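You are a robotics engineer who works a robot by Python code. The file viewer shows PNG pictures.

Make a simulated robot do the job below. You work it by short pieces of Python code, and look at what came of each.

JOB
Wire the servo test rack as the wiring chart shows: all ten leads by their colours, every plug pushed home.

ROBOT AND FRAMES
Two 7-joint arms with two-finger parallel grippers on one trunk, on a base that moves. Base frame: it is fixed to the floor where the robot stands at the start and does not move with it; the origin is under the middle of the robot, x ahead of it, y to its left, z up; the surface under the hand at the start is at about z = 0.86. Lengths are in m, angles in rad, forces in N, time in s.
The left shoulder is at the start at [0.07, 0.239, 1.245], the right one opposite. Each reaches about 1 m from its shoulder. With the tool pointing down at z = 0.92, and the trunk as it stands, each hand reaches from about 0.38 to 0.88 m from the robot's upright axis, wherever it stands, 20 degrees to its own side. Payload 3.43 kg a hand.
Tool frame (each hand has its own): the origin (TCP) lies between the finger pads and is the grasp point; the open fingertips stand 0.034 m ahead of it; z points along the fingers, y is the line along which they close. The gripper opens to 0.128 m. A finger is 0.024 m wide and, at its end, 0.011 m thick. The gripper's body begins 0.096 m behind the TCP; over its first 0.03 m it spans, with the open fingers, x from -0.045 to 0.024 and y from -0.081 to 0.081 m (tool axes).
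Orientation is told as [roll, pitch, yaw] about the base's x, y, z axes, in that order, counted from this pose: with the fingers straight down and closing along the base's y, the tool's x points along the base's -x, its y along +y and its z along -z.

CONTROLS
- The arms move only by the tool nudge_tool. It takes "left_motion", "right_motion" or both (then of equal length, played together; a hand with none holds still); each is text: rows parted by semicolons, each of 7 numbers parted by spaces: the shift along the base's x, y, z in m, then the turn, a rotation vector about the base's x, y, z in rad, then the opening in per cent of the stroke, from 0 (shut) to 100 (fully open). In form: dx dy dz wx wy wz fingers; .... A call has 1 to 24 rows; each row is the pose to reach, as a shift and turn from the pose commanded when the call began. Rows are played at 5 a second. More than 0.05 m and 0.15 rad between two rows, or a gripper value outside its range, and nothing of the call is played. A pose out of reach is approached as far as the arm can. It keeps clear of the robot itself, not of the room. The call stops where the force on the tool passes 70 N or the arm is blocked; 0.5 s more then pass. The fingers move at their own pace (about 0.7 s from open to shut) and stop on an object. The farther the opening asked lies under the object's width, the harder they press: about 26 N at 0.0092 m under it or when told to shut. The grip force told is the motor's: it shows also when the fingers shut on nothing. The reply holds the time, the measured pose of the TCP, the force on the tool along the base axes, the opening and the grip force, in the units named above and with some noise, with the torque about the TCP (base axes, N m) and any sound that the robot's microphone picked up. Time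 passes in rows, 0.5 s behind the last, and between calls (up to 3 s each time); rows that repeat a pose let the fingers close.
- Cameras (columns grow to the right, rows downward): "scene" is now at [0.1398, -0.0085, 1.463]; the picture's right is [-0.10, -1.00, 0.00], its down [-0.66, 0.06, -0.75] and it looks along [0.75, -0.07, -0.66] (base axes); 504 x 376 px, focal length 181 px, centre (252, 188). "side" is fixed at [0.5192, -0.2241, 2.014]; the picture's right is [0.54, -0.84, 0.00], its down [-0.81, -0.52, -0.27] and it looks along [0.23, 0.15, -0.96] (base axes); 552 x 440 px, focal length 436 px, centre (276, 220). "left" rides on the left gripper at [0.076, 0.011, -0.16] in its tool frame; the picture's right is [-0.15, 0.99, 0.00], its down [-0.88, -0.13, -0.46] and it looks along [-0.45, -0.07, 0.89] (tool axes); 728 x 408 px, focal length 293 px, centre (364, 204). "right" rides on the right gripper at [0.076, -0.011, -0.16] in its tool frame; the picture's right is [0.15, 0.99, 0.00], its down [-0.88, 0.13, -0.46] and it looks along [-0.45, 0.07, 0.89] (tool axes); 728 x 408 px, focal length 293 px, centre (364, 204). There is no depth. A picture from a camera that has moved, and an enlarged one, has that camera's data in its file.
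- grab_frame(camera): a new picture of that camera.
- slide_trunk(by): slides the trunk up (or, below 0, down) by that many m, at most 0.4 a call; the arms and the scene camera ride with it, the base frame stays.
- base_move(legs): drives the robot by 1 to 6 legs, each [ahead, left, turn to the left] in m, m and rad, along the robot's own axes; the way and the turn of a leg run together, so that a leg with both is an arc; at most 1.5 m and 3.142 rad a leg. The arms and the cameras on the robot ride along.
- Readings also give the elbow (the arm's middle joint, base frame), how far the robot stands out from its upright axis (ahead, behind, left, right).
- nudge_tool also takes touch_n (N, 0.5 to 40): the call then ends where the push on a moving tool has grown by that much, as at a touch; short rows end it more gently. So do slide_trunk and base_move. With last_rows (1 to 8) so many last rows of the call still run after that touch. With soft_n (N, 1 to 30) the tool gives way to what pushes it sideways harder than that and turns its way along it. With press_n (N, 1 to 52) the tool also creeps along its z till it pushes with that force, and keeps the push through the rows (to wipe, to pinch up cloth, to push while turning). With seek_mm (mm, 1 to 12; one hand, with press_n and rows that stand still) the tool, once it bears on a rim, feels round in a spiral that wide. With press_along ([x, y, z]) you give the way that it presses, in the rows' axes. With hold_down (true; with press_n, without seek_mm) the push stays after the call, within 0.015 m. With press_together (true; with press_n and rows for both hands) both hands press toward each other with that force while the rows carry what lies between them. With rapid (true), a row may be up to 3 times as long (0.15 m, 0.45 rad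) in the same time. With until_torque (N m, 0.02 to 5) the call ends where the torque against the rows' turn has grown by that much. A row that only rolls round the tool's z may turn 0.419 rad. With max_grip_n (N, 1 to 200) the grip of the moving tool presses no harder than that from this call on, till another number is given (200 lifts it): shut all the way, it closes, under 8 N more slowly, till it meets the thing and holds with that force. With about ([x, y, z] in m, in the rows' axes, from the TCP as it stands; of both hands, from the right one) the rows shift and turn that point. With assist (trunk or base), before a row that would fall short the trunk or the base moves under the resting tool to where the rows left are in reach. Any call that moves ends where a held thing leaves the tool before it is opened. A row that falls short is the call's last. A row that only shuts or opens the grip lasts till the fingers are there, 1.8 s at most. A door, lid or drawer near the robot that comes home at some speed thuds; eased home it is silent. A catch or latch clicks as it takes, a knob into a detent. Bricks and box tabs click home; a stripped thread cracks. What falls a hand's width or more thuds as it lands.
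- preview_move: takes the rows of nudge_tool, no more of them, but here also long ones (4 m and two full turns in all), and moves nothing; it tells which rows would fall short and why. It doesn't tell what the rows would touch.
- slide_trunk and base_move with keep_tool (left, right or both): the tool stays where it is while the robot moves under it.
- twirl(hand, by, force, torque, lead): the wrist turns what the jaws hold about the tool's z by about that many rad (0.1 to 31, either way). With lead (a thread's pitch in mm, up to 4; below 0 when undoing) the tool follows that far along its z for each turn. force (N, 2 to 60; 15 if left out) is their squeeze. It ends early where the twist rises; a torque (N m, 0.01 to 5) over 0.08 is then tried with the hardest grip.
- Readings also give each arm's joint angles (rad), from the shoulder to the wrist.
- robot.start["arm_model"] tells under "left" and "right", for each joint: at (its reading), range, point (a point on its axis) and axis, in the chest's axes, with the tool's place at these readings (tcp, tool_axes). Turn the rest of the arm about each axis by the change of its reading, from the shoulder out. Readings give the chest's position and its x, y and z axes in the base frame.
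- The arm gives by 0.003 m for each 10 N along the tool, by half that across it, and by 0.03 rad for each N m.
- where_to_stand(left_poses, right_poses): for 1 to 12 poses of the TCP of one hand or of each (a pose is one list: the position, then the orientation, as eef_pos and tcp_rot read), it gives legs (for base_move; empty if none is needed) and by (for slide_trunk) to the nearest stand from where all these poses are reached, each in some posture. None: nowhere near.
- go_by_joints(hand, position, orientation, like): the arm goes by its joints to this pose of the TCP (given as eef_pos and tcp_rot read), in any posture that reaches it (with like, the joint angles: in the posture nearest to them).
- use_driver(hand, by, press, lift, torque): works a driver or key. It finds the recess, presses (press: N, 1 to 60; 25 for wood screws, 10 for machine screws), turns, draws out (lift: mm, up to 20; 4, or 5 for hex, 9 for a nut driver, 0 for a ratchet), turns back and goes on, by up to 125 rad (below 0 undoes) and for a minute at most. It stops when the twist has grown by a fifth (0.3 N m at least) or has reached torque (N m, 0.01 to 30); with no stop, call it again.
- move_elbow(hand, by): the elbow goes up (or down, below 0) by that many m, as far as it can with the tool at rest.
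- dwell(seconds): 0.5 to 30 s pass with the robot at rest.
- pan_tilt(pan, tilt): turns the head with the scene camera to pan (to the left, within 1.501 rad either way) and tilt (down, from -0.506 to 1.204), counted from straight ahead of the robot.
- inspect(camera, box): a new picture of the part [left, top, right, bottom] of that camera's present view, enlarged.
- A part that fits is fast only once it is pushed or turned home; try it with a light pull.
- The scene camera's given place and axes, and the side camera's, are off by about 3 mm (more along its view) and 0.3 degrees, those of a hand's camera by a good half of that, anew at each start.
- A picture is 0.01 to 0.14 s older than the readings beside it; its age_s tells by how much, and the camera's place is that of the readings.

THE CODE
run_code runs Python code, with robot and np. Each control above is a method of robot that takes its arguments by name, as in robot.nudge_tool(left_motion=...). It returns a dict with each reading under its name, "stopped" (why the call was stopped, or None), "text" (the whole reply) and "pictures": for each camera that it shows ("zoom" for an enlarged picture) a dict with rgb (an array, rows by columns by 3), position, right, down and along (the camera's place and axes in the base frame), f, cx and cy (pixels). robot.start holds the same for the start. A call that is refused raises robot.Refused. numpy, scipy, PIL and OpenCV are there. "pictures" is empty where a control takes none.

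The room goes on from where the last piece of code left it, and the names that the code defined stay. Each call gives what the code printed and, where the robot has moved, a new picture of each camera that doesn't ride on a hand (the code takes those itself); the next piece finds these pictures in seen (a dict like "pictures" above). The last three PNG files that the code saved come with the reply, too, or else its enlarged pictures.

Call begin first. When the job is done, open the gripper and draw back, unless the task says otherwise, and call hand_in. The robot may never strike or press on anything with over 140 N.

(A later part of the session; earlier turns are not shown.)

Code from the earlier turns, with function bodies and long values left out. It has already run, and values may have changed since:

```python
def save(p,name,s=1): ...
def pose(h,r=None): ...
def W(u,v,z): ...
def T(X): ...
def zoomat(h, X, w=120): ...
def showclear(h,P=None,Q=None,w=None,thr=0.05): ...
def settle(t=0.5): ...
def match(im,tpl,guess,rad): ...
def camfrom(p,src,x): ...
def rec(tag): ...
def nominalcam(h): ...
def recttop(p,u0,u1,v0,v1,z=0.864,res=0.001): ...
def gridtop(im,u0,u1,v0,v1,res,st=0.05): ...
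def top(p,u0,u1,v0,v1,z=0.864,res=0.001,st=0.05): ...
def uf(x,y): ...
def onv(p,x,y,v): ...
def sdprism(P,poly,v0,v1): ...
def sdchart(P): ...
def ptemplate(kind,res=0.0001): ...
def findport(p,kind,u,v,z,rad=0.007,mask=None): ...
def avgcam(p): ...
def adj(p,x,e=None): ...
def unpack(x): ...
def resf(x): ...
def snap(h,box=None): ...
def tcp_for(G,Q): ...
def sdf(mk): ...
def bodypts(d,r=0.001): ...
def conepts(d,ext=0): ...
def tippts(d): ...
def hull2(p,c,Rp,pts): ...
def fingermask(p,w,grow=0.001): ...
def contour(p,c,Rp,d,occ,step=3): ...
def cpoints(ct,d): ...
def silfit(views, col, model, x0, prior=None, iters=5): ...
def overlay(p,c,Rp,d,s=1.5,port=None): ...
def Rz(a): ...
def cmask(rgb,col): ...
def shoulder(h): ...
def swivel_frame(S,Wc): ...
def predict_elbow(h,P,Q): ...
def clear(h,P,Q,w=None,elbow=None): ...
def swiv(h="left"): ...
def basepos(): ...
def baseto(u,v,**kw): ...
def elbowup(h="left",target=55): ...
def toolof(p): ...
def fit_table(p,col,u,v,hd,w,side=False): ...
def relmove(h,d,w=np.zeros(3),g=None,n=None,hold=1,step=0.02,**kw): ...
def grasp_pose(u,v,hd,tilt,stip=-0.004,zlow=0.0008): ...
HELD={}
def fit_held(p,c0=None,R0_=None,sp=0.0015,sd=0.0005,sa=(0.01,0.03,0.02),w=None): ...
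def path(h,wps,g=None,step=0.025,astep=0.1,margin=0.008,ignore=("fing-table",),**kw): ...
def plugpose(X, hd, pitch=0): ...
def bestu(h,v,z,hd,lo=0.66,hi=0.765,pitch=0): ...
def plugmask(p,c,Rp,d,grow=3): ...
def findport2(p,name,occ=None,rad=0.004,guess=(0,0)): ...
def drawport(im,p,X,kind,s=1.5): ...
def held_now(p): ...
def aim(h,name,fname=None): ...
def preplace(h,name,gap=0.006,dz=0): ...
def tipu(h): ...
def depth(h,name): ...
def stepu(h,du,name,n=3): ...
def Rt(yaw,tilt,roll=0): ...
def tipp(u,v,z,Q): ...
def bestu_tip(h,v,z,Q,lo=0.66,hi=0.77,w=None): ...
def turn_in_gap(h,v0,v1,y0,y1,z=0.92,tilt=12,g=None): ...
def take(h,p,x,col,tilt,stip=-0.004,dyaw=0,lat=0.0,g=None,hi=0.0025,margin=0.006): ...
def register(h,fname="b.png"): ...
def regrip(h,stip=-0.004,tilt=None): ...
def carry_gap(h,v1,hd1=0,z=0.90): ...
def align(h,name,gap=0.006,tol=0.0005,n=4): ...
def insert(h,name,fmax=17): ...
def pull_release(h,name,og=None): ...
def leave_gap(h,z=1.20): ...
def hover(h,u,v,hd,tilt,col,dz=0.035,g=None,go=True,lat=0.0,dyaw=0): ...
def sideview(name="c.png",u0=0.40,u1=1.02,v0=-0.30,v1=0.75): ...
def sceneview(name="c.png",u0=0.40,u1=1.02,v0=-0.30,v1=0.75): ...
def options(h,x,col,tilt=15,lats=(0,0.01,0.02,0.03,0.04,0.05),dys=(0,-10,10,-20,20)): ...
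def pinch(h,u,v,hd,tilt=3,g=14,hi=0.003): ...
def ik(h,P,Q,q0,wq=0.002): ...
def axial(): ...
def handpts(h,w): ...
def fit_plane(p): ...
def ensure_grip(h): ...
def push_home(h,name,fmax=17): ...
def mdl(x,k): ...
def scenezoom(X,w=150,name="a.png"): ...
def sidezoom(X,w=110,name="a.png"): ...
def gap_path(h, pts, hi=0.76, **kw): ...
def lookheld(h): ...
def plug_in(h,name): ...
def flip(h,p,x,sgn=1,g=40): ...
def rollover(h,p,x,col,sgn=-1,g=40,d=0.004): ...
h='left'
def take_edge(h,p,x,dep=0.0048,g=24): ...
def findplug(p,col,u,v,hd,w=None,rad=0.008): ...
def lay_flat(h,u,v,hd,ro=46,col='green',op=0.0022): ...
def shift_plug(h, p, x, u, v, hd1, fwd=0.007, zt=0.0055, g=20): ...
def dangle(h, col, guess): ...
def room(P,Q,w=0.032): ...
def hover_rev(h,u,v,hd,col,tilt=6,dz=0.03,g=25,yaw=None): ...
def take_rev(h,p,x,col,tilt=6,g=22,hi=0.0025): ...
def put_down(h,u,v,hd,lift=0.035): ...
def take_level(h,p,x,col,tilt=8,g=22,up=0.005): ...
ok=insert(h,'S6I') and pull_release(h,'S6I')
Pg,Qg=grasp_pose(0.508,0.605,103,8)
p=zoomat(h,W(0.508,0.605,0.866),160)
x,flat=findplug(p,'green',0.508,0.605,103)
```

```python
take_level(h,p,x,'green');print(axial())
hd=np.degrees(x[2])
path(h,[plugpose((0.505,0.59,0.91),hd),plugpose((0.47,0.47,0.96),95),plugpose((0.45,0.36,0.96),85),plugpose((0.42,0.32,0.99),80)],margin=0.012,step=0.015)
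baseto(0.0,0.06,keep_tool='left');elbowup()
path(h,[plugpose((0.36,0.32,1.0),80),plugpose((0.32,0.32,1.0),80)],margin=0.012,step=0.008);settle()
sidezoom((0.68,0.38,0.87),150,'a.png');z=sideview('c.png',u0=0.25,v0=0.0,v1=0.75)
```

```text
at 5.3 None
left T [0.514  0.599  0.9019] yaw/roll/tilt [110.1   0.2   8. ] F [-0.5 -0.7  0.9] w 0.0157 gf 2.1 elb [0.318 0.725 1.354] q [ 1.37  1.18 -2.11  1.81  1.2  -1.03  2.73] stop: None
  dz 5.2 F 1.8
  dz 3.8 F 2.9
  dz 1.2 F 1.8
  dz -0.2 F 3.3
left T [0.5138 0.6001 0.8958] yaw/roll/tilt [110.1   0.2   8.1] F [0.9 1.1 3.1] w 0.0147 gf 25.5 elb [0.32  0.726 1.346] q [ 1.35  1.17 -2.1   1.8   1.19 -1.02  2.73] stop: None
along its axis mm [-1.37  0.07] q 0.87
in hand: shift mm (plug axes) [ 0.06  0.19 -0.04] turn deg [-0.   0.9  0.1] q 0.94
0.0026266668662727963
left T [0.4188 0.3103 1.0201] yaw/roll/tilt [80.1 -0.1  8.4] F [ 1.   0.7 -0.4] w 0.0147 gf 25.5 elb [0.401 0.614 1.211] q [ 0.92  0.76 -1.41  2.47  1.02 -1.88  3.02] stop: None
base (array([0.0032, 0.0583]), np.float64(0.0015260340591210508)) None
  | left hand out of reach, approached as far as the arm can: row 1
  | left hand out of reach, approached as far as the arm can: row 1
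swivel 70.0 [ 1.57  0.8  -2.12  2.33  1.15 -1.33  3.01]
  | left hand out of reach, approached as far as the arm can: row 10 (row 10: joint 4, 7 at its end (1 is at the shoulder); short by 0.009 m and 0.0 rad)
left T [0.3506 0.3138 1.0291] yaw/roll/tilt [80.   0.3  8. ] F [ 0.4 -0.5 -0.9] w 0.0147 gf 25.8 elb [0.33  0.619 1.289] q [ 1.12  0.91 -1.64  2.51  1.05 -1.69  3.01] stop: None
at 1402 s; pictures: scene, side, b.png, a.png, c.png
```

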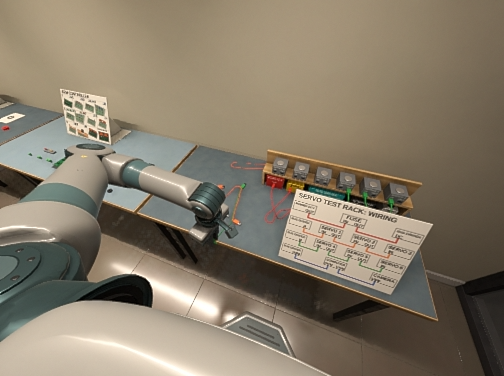

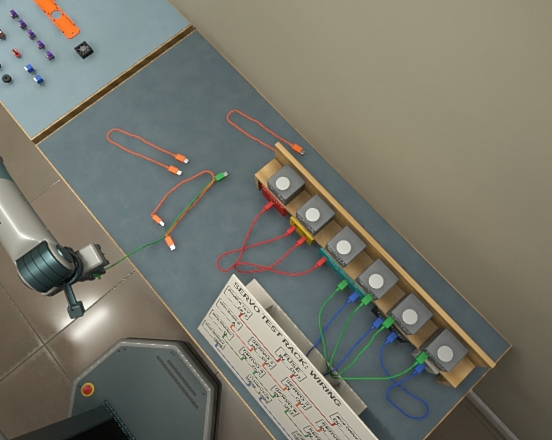

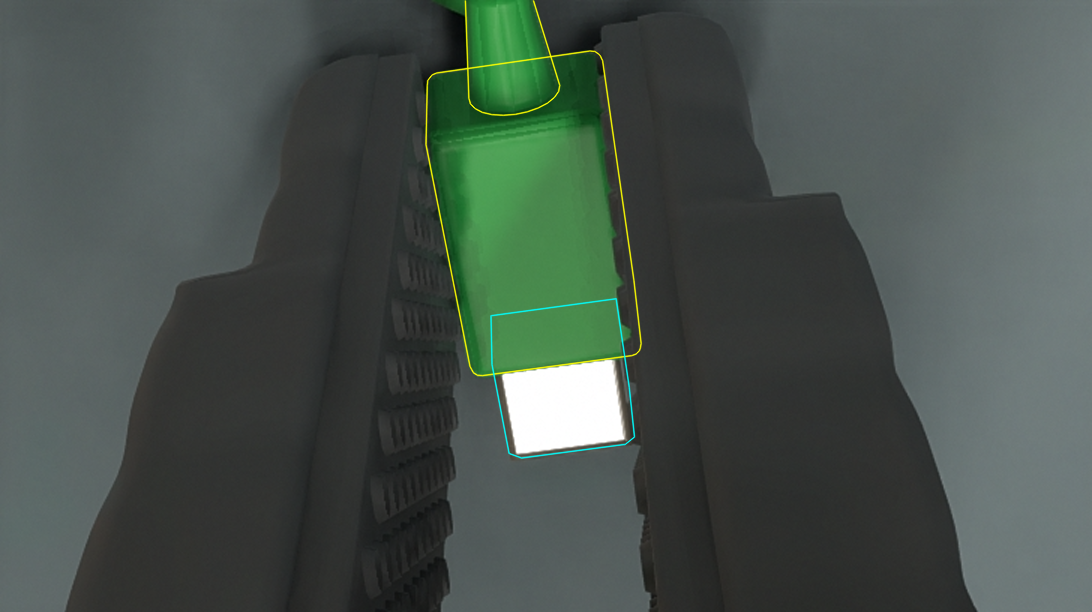

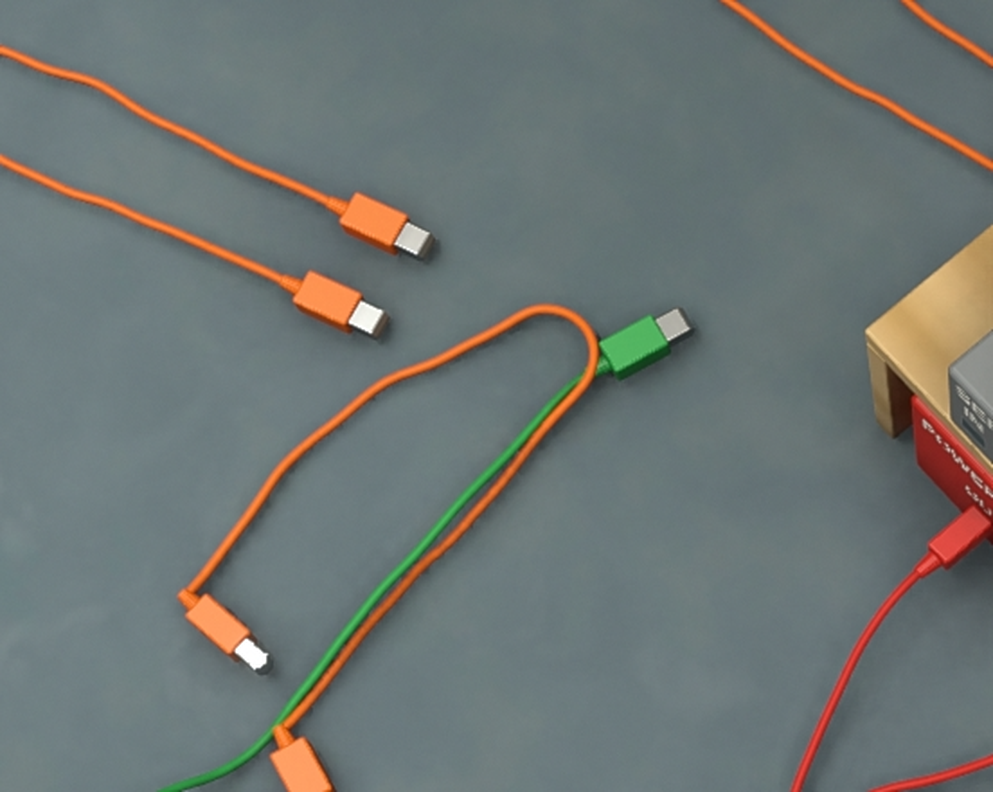

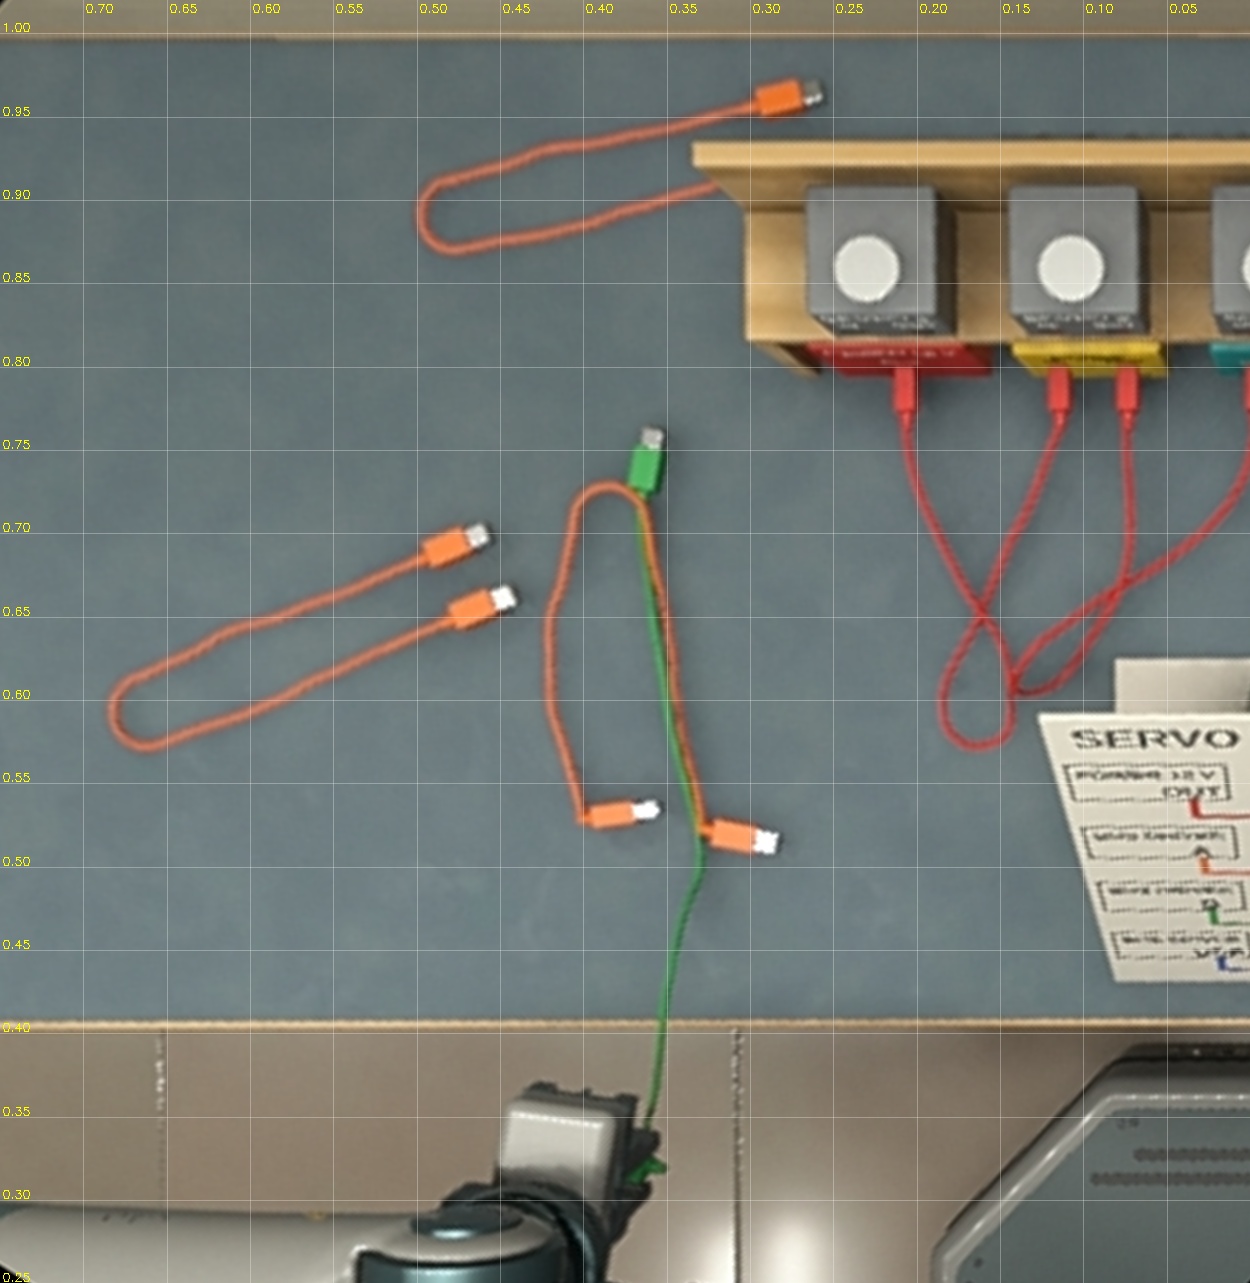

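```python
path(h,[plugpose((0.42,0.33,1.05),55),plugpose((0.52,0.34,1.15),25),plugpose((0.63,0.36,1.22),0)],margin=0.012,step=0.018)
baseto(0.07,0.08,keep_tool='left');elbowup()
path(h,[plugpose((0.70,0.375,1.26),0),plugpose((0.72,0.385,1.30),0)],margin=0.012,step=0.008);settle(1)
scenezoom((0.69,0.37,0.89),100,'a.png')
path(h,[plugpose((0.70,0.385,1.34),0)],margin=0.012,step=0.006);settle(1)
scenezoom((0.69,0.37,0.89),100,'b.png')
```

```text
left T [0.6239 0.3597 1.2507] yaw/roll/tilt [ 0.2 -0.2  8.3] F [ 0.4 -0.8  0.1] w 0.0148 gf 25.7 elb [0.364 0.61  1.433] q [ 1.62  0.89 -1.44  1.83  1.53 -1.63  0.94] stop: None
base (array([0.071, 0.08 ]), np.float64(0.0045260340591210535)) None
swivel 55.3 [ 2.37  0.74 -2.46  2.06  1.84 -1.01  1.04]
left T [0.7132 0.385  1.3297] yaw/roll/tilt [-0.3 -0.3  8. ] F [ 0.4 -0.4 -0.4] w 0.0147 gf 25.6 elb [0.414 0.597 1.591] q [ 2.2   0.77 -2.11  1.67  1.91 -1.35  0.77] stop: None
left T [0.6925 0.3877 1.3694] yaw/roll/tilt [-0.3 -0.2  8. ] F [ 0.2  0.1 -0.9] w 0.0147 gf 25.4 elb [0.396 0.601 1.606] q [ 2.28  0.78 -2.1   1.7   1.95 -1.42  0.78] stop: None
at 1422 s; pictures: scene, side, a.png, b.png
```

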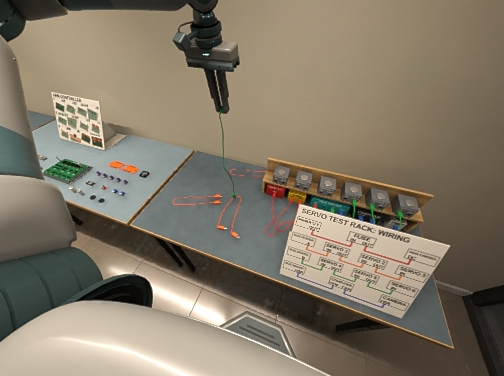

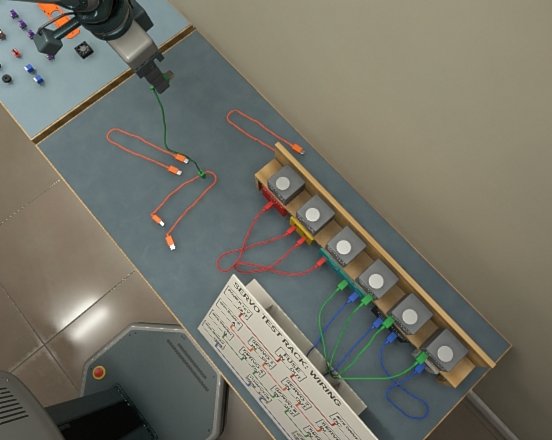

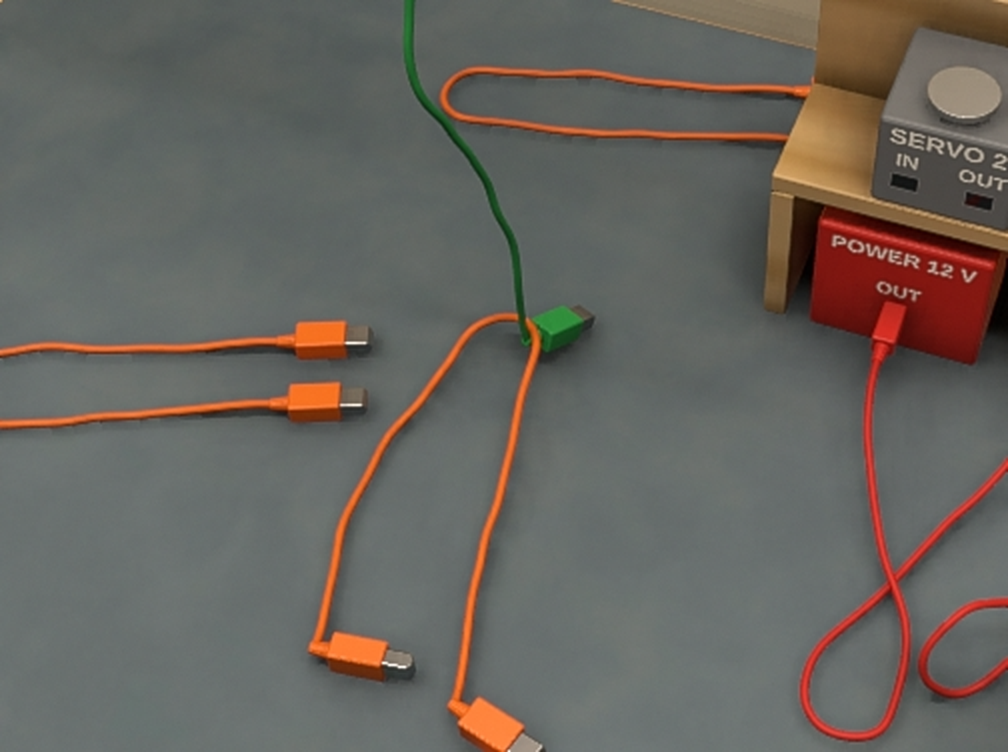

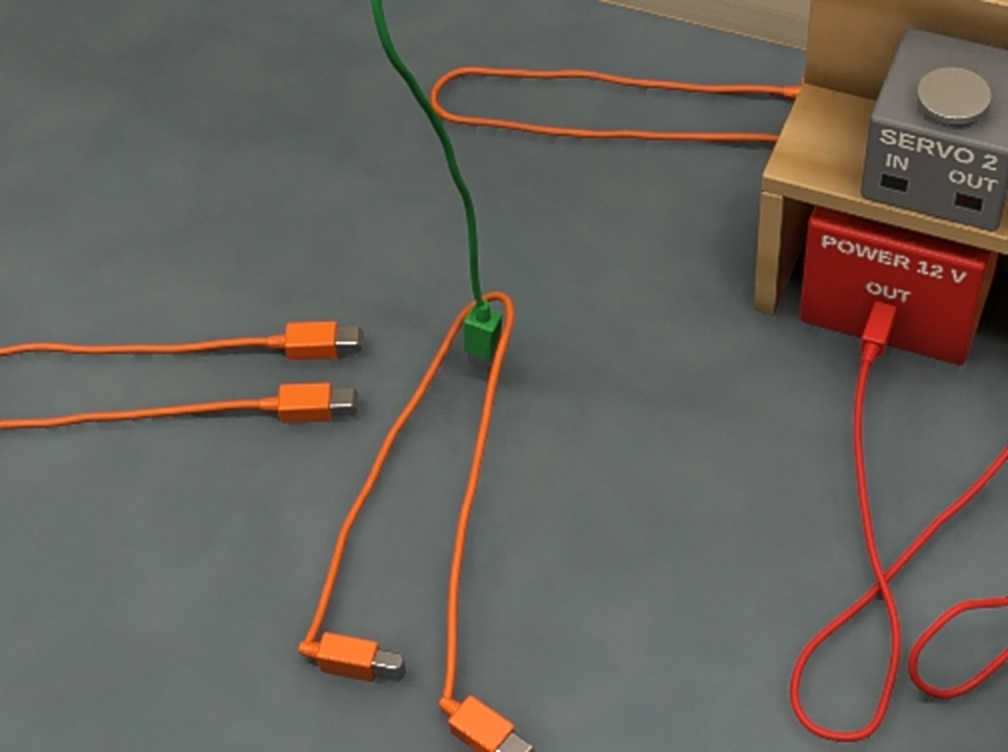

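```python
path(h,[plugpose((0.645,0.375,1.34),0),plugpose((0.635,0.37,1.37),0)],margin=0.012,step=0.008);settle(1.5)
scenezoom((0.65,0.37,0.91),120,'a.png');sidezoom((0.63,0.37,0.9),100,'b.png')
```

```text
left T [0.6282 0.3695 1.4002] yaw/roll/tilt [0.1 0.3 8. ] F [0.6 0.3 0.2] w 0.0147 gf 25.8 elb [0.361 0.617 1.626] q [ 2.39  0.83 -2.08  1.88  2.   -1.47  0.92] stop: None
at 1429 s; pictures: scene, side, a.png, b.png
```

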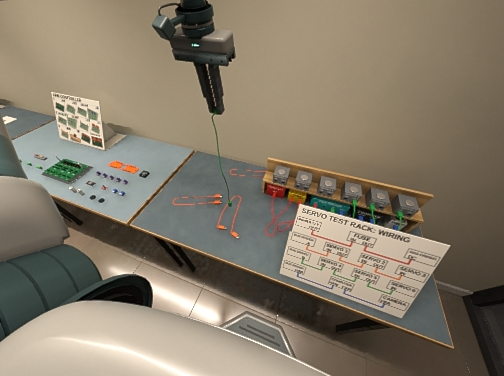

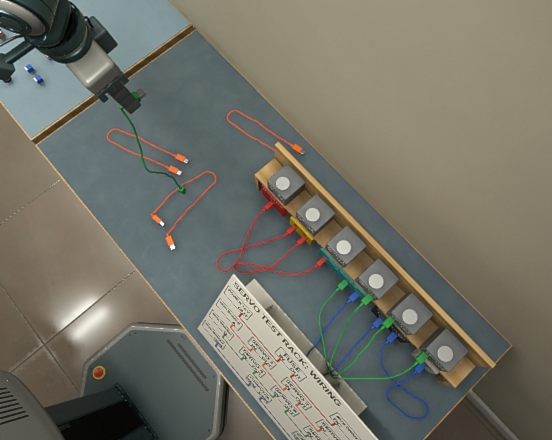

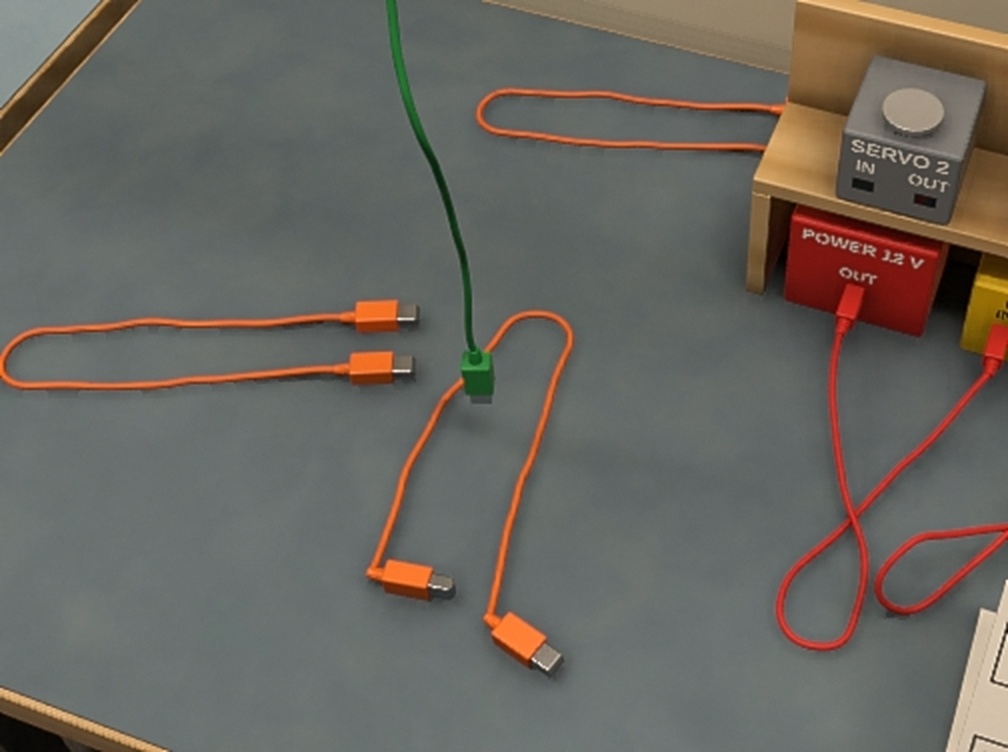

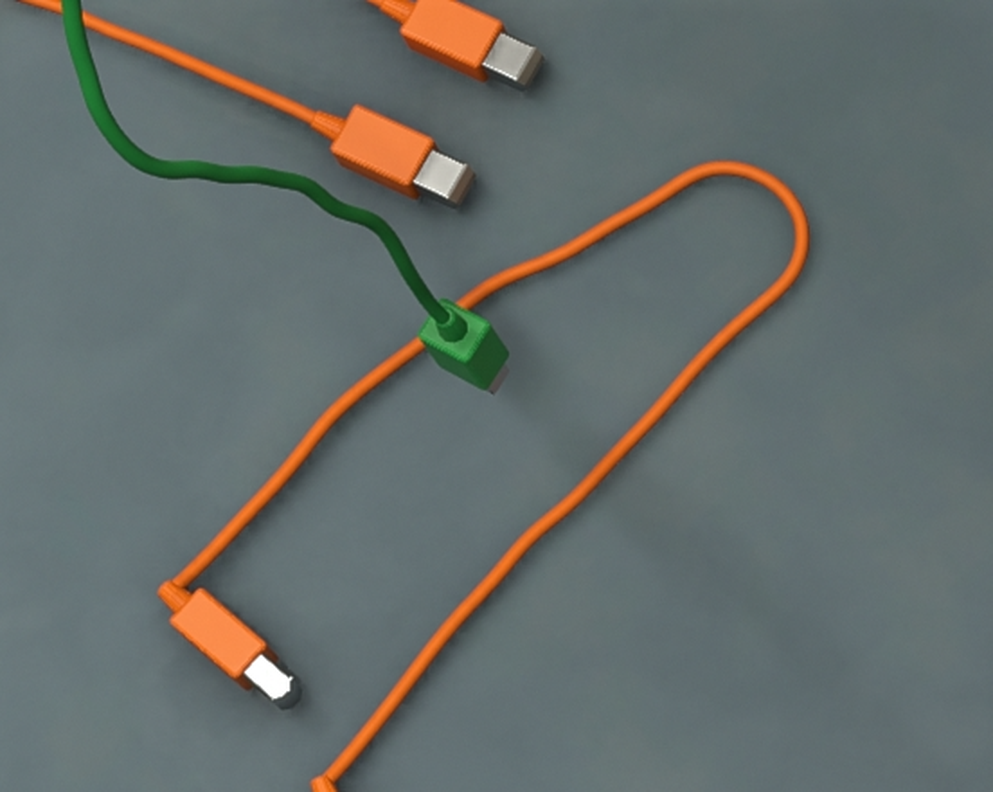

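```python
Xd,obs=dangle(h,'green',(0.615,0.37,0.92));P,Q=pose(h);c=T(P+Q@HELD['c']);off=Xd-c;print(np.round(off,3))
tgt=np.array([0.665,0.268])
path(h,[plugpose((tgt[0]-off[0],tgt[1]-off[1],1.36),0)],margin=0.012,step=0.008);settle(2.5)
Xd,obs=dangle(h,'green',(tgt[0],tgt[1],1.36+off[2]));P,Q=pose(h);c=T(P+Q@HELD['c'])
```

```text
hanging plug [0.63  0.375 0.942]
[-0.006  0.006 -0.428]
left T [0.6645 0.2624 1.3903] yaw/roll/tilt [ 0.  -0.1  8.2] F [ 1.7  0.7 -0.7] w 0.0147 gf 25.7 elb [0.426 0.536 1.648] q [ 2.3   0.59 -2.04  1.78  2.03 -1.37  1.03] stop: None
hanging plug [0.647 0.278 0.935]
at 1436 s; pictures: scene, side, a.png, b.png
```

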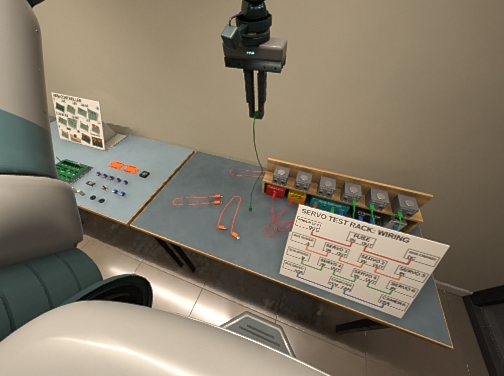

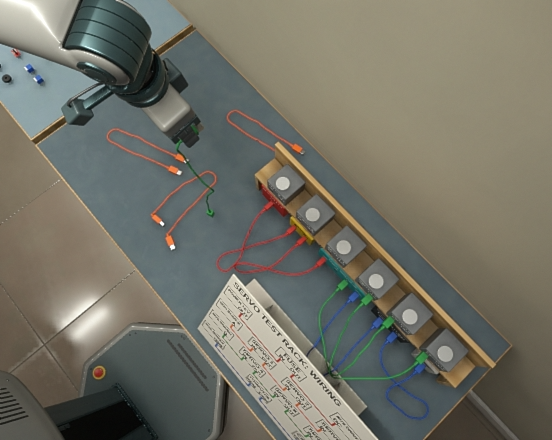

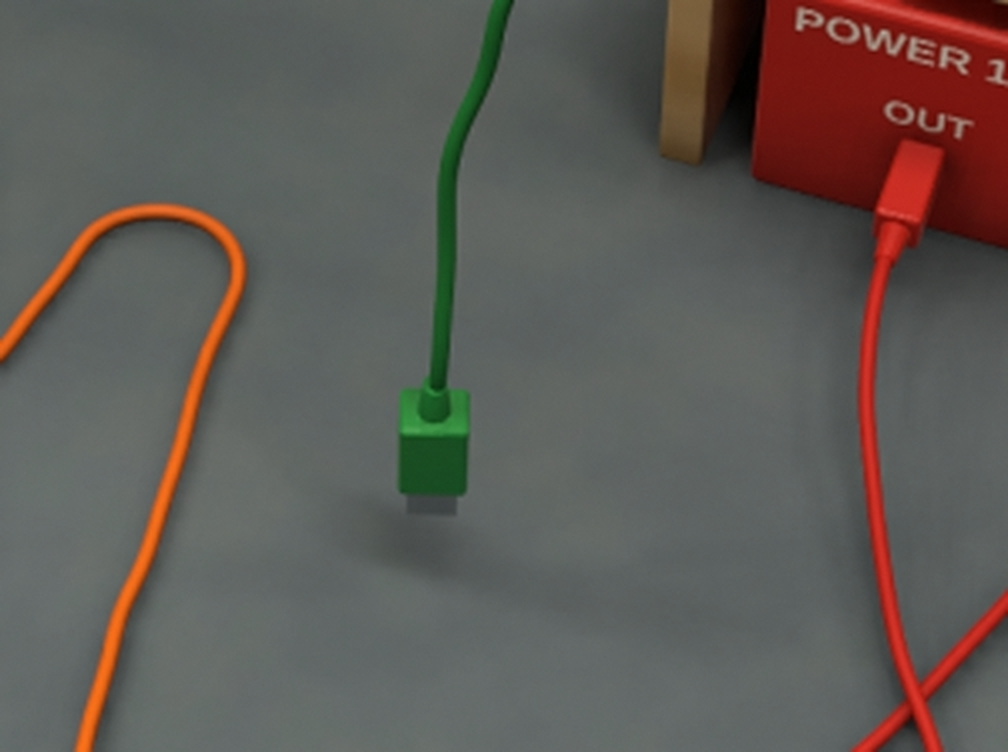

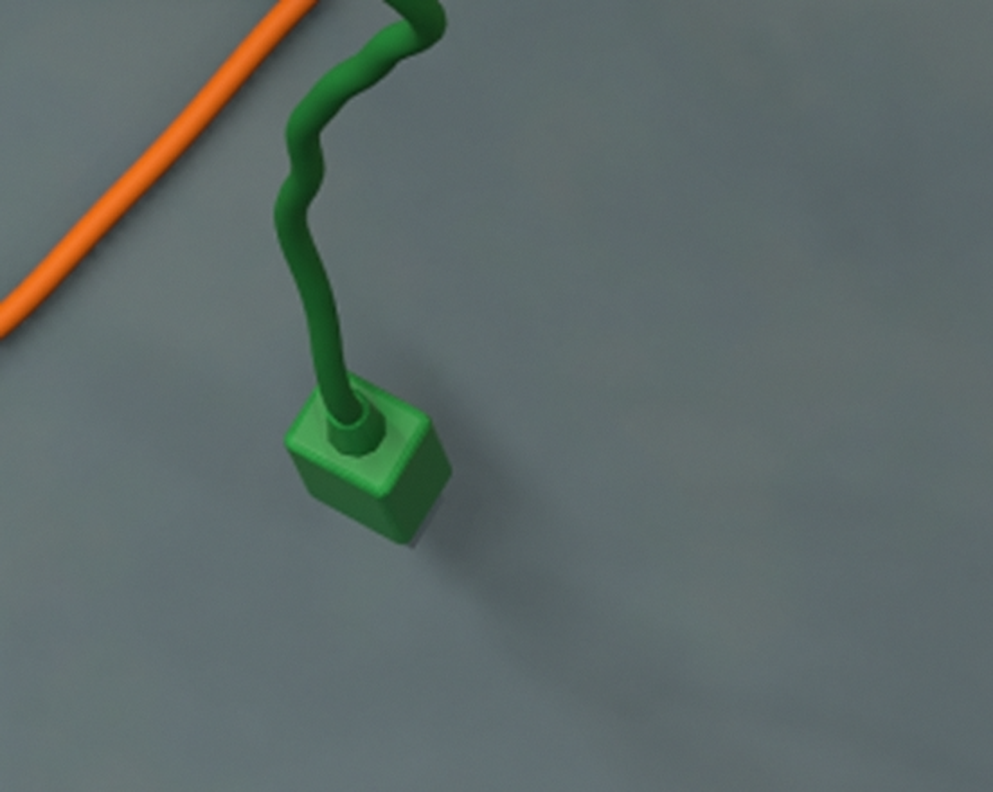

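```python
settle(3)
zt=1.36-(Xd[2]-0.025-0.86);d=-np.array([np.cos(np.radians(20)),np.sin(np.radians(20))])
c0=c[:2]+[0.005,0.005]
path(h,[plugpose((*c0,zt+0.001),0),plugpose((*(c0+0.03*d),zt-0.005),0),plugpose((*(c0+0.06*d),zt-0.025),0),plugpose((*(c0+0.075*d),zt-0.055),0)],margin=0.012,step=0.007);settle()
sidezoom((0.63,0.26,0.87),90,'b.png')
path(h,[plugpose((0.66,0.10,1.22),0)],margin=0.012,step=0.012)
baseto(0.11,-0.17,keep_tool='left');elbowup()
path(h,[plugpose((0.72,0.0,1.14),0),plugpose((0.742,-0.07,1.05),0),plugpose((0.745,-0.1132,0.99),0)],margin=0.012,step=0.01)
path(h,[preplace(h,'S5I',0.009)]);showclear(h,thr=0.04)
e=align(h,'S5I',gap=0.008,tol=0.0007)
save(snap(h),'c.png',1.5)
```

```text
left T [0.598  0.2425 1.2857] yaw/roll/tilt [ 0.1 -0.1  8.2] F [ 0.6 -0.  -0.6] w 0.0147 gf 25.3 elb [0.439 0.544 1.624] q [ 2.23  0.61 -2.11  2.1   1.84 -1.18  1.33] stop: None
left T [0.6529 0.0998 1.2488] yaw/roll/tilt [-0.1  0.3  7.9] F [0.6 0.1 0.6] w 0.0147 gf 25.4 elb [0.511 0.402 1.608] q [ 2.09  0.26 -2.06  1.8   1.87 -1.13  1.38] stop: None
base (array([ 0.1075, -0.1716]), np.float64(-0.005473965940878955)) None
swivel 55.4 [ 2.37  0.73 -2.45  2.09  1.83 -1.01  1.06]
left T [ 0.7377 -0.1147  1.0201] yaw/roll/tilt [-0.3 -0.1  8.3] F [-0.1  0.2 -0.3] w 0.0147 gf 25.7 elb [0.595 0.152 1.445] q [ 1.7   0.26 -2.2   1.64  1.5  -0.94  1.41] stop: None
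left T [ 0.7524 -0.1124  1.0108] yaw/roll/tilt [0.4 0.1 7.8] F [ 0.3 -0.6 -0.6] w 0.0147 gf 25.5 elb [0.595 0.146 1.431] q [ 1.67  0.25 -2.19  1.56  1.53 -0.94  1.35] stop: None
  clear: {'fing-rack': 0.024}
in hand: shift mm (plug axes) [-0.15  0.31 -0.3 ] turn deg [ 0.   1.3 -0.1] q 0.92
S5I port-tip mm [ 8.97 -0.91  1.44] seen vs map [0.3 1.2] score 41 yaw/pitch/roll [0.1 0.4 0.3]
in hand: shift mm (plug axes) [-0.15  0.24 -0.3 ] turn deg [ 0.   1.3 -0.3] q 0.91
S5I port-tip mm [ 8.46  0.4  -0.15] seen vs map [0.2 0.4] score 34 yaw/pitch/roll [-0.2  0.4  0.3]
at 1469 s; pictures: scene, side, b.png, a.png, c.png
```

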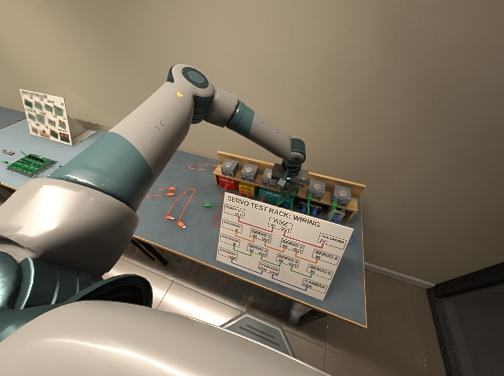

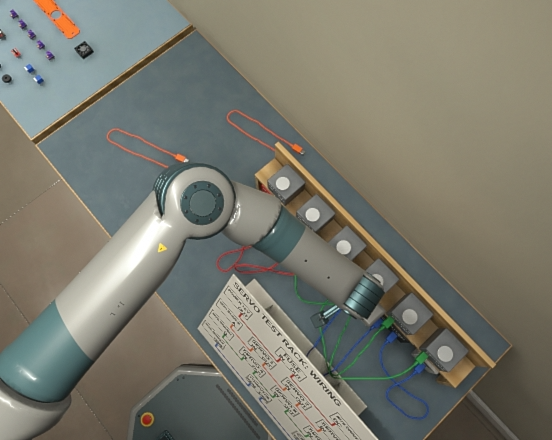

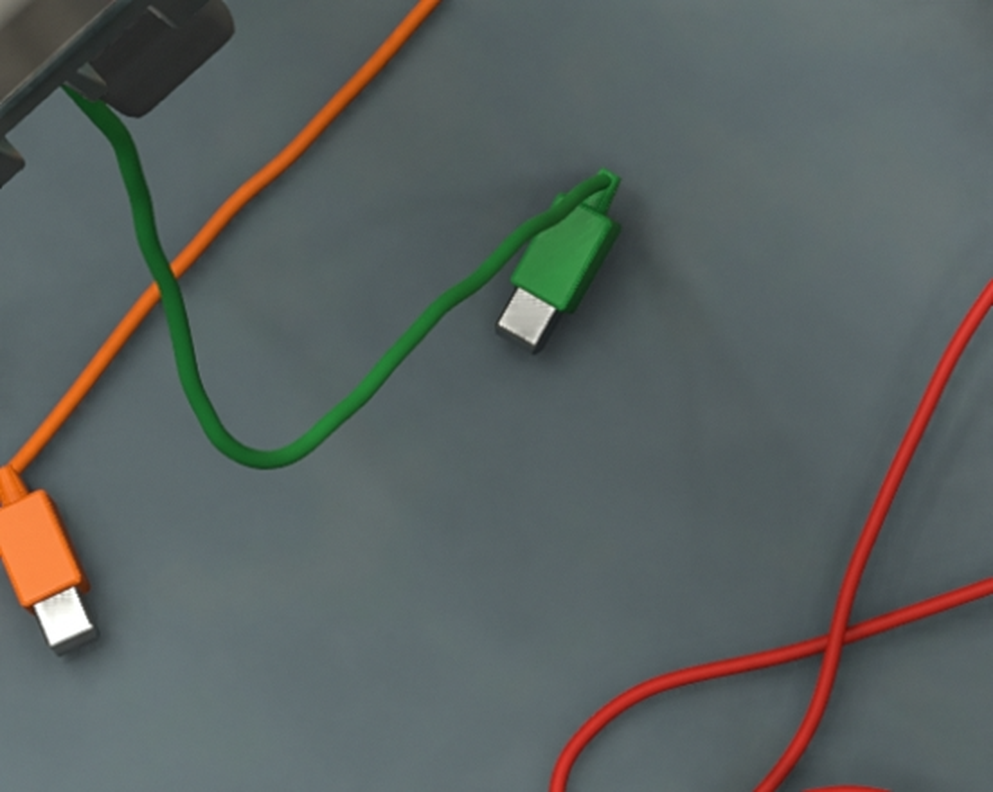

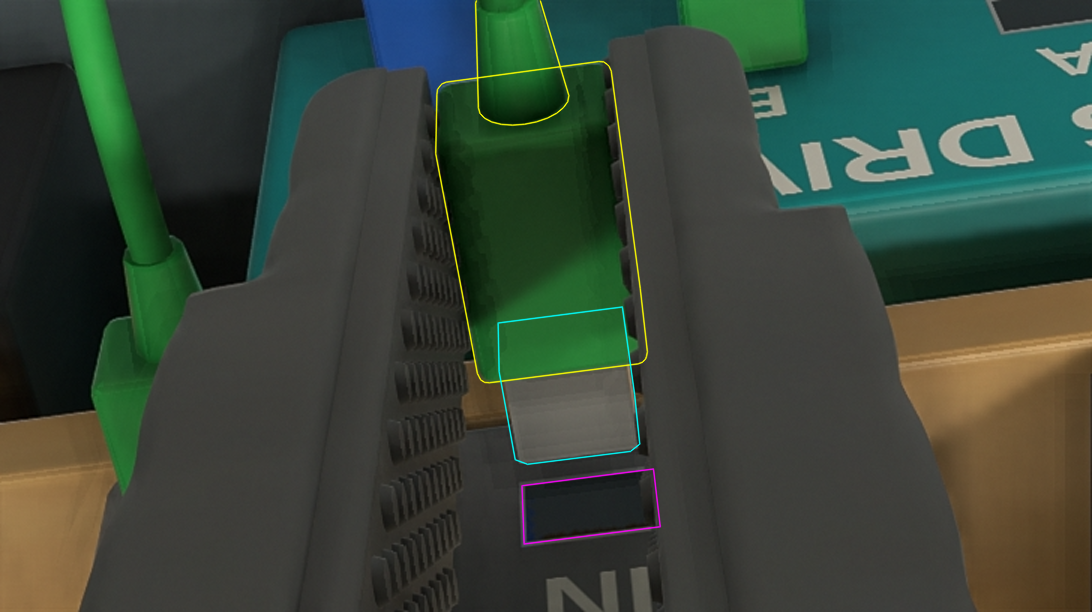

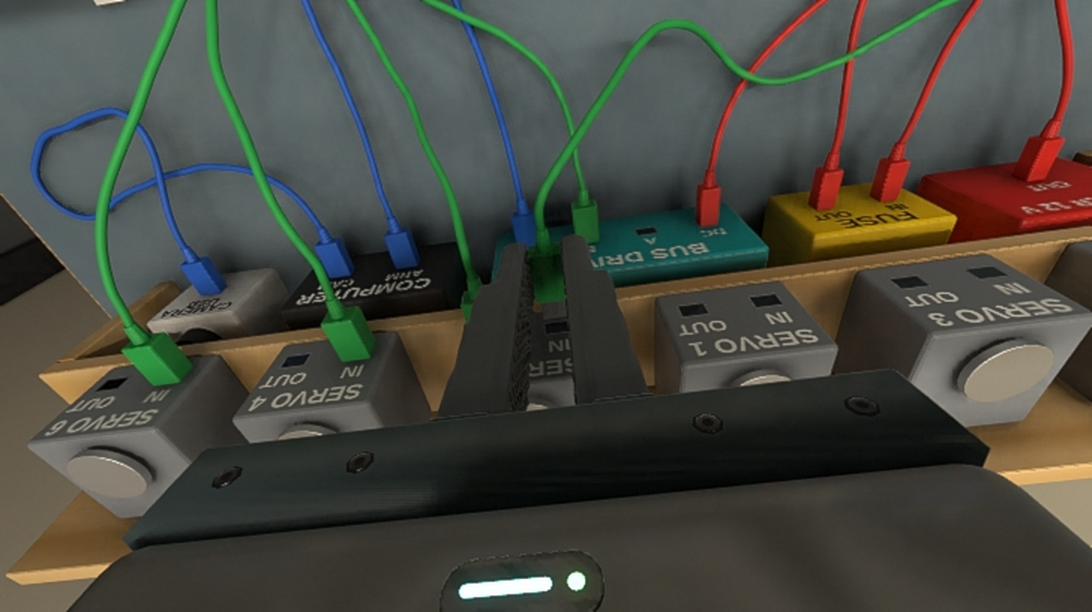

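```python
ok=insert(h,'S5I') and pull_release(h,'S5I');print(ok)
if ok:
    path(h,[tipp(0.745,-0.113,1.06,Rt(0,8)),tipp(0.73,-0.05,1.10,Rt(0,8)),tipp(0.70,0.22,1.06,Rt(0,0))],margin=0.012)
    baseto(0.10,-0.10,keep_tool='left');settle()
    p=snap(h);save(p,'a.png',1.5);save(top(p,0.52,0.8,0.05,0.42,0.866,0.00035,0.02),'c.png')
```

```text
| stopped in row 9 (left hand): the force on the tool changed by as much as was asked; the commanded pose now lies on the row's line, as far along as the tool got
first stop: depth 2.4 F [-0.5 -0.2  2.5]
  du 0.0015 depth 1.8 F [-2.1 -0.5  3.5]
  du 0.0015 depth 2.0 F [-3.   1.   3.1]
  du 0.0015 depth 3.2 F [-2.4  0.2  3.8]
  du 0.0015 depth 3.7 F [-4.3 -0.6  3.3]
  du 0.0015 depth 6.7 F [-5.   0.2  4.2]
  du 0.0015 depth 7.1 F [-6.4 -0.3  4.5]
  du 0.0015 depth 5.0 F [-9.4 -1.2  4.6]
  du 0.0015 depth 5.5 F [-10.2   0.9   4.9]
  du 0.0015 depth 8.9 F [-7.3  1.2  3.5]
  | heard: snap
  du 0.0015 depth 11.3 F [-8.  -0.7  3.6]
  du 0.0012 depth 11.1 F [-9.5 -1.   3.6]
  du 0.0012 depth 11.3 F [-14.1   0.2   4.3]
  du -0.003 depth 11.3 F [-7.8 -0.3  3.9]
  du -0.003 depth 11.3 F [-0.5 -1.4  1.6]
  du -0.0012 depth 11.2 F [0.7 0.1 1.5]
  du -0.0012 depth 11.1 F [ 3.3 -1.3  2.2]
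  du 0.001 depth 11.1 F [ 4.7 -2.2  1.8]
pull test 11.3 11.1 True
True
left T [0.7007 0.2215 1.0948] yaw/roll/tilt [ 0.3  0.1 -0.1] F [-0.3 -0.4 -0.1] w 0.0228 gf 0.1 elb [0.44  0.405 1.455] q [ 1.82  0.96 -2.14  1.74  1.66 -1.19  0.73] stop: None
base (array([ 0.0987, -0.1007]), np.float64(0.0025260340591210517)) None
at 1494 s; pictures: scene, side, b.png, a.png, c.png
```

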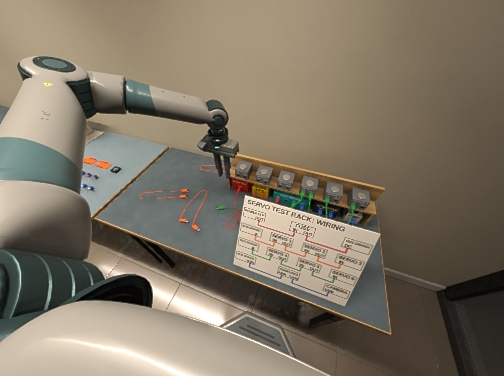

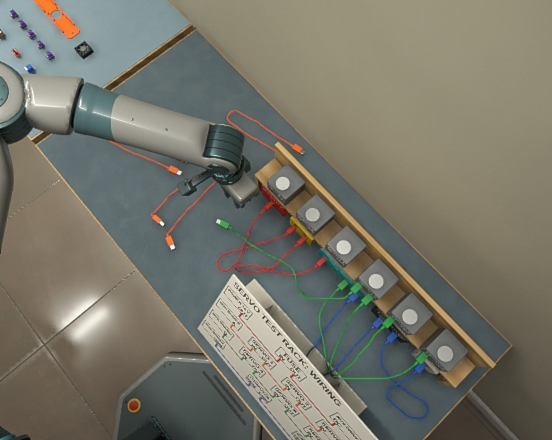

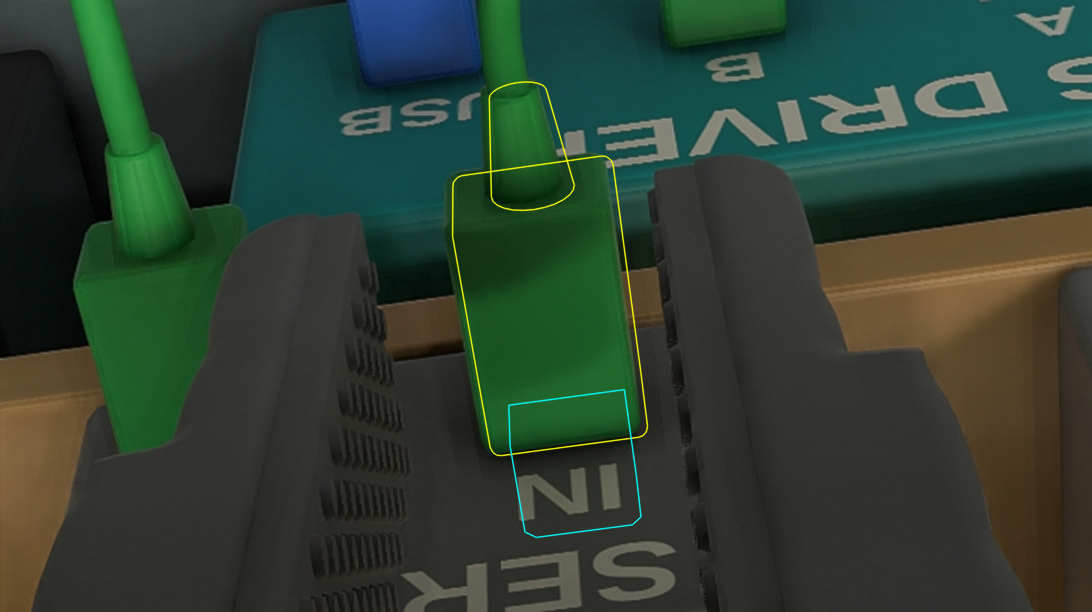

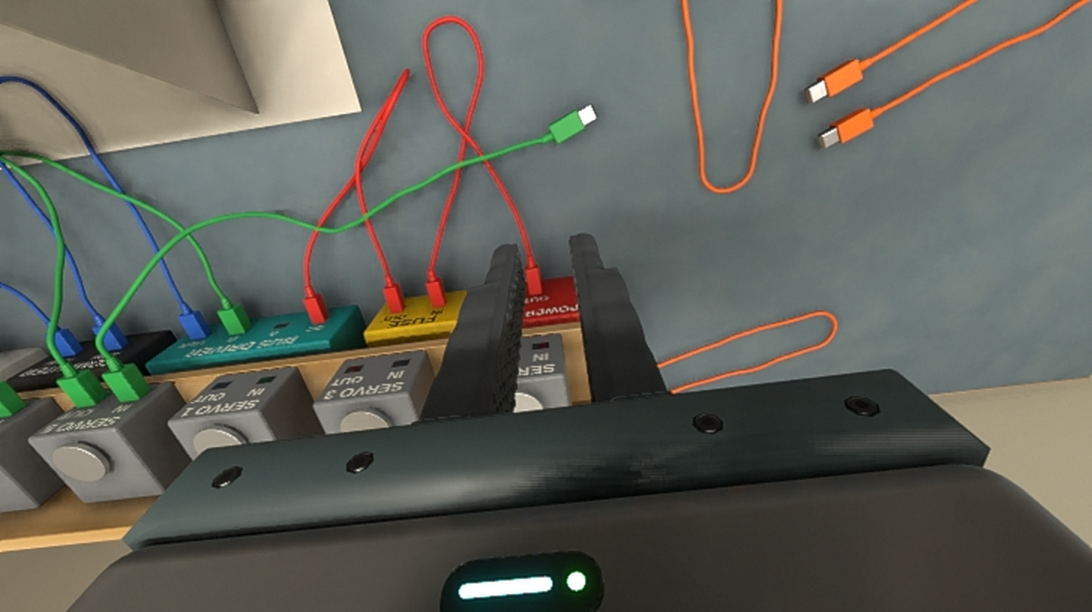

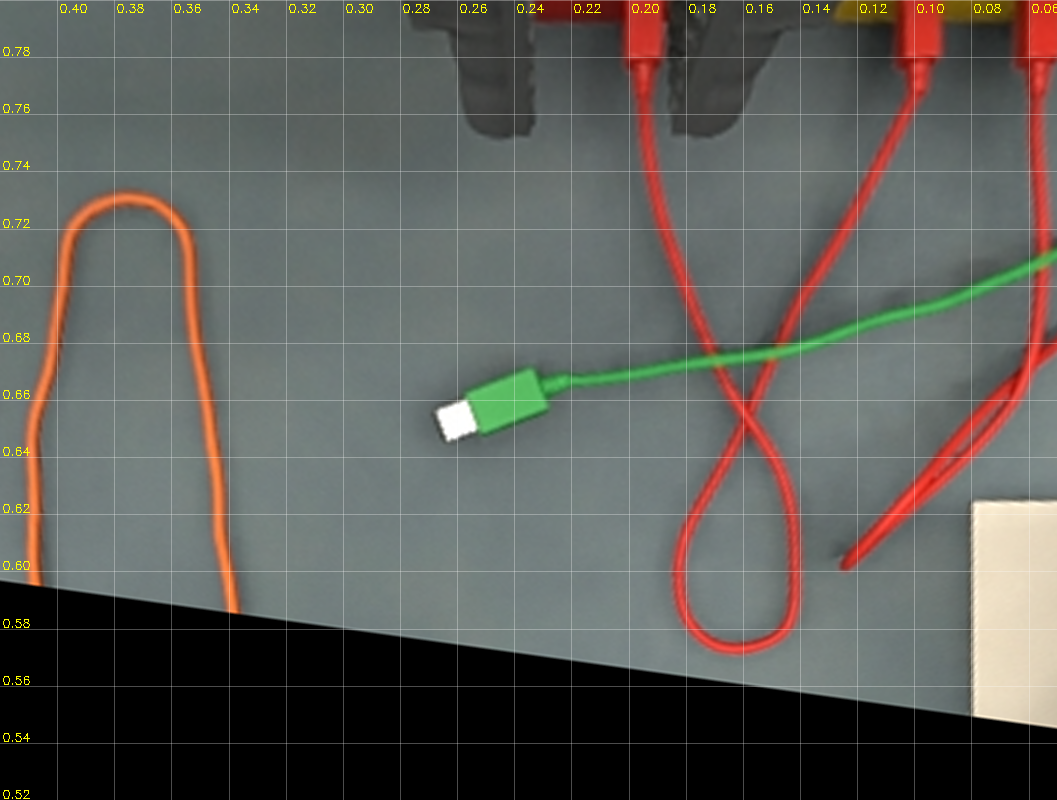

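```python
baseto(0.11,-0.19,keep_tool='left');elbowup()
path(h,[tipp(0.67,0.25,1.0,Rt(50,8)),tipp(0.66,0.245,0.95,Rt(105,8))],g=25,margin=0.012)
Pg,Qg=grasp_pose(0.659,0.243,112,8);print(room(Pg,Qg))
path(h,[(Pg+[0,0,0.035],Qg)],g=25,margin=0.008);settle()
p=zoomat(h,W(0.659,0.243,0.866),160);x,flat=findplug(p,'green',0.659,0.243,112);assert flat
take_level(h,p,x,'green');print(axial())
```

```text
base (array([ 0.1074, -0.1864]), np.float64(-0.00047396594087895094)) None
swivel 55.0 [ 2.03  0.88 -2.49  1.73  1.8  -0.99  0.66]
left T [0.6604 0.2404 0.9823] yaw/roll/tilt [105.   -0.2   8.2] F [-0.6  0.6 -0.3] w 0.0319 gf 0.0 elb [0.439 0.392 1.39 ] q [ 1.57  0.98 -2.11  1.75  1.39 -1.16  2.66] stop: None
(0.038, 'body-rack')
left T [0.6632 0.2355 0.9313] yaw/roll/tilt [111.8   0.1   7.7] F [0.1 0.1 0.5] w 0.0319 gf 0.1 elb [0.453 0.378 1.36 ] q [ 1.46  0.93 -2.09  1.66  1.38 -1.1   2.76] stop: None
flat [0.6608 0.2425] 110.4 q 0.98
side [0.6603 0.2404] 113.1 q 0.37
at 4.8 None
left T [0.6633 0.2351 0.9003] yaw/roll/tilt [110.8  -0.2   8.1] F [ 0.1 -0.1  0.3] w 0.0158 gf 2.9 elb [0.46  0.367 1.345] q [ 1.42  0.9  -2.12  1.61  1.35 -1.04  2.76] stop: None
  dz 4.0 F 3.5
  dz 2.8 F 3.1
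  dz 0.8 F 2.3
  dz 0.4 F 3.4
  dz -0.7 F 5.2
left T [0.6639 0.2339 0.8954] yaw/roll/tilt [110.9  -0.3   8. ] F [-0.2  0.5  7.1] w 0.0147 gf 25.6 elb [0.465 0.363 1.342] q [ 1.41  0.89 -2.12  1.59  1.35 -1.03  2.76] stop: None
along its axis mm [0.71 0.02] q 0.78
in hand: shift mm (plug axes) [ 0.08  0.07 -0.06] turn deg [0.  0.7 0.1] q 0.77
0.004714397446944593
at 1516 s; pictures: scene, side, a.png, b.png
```

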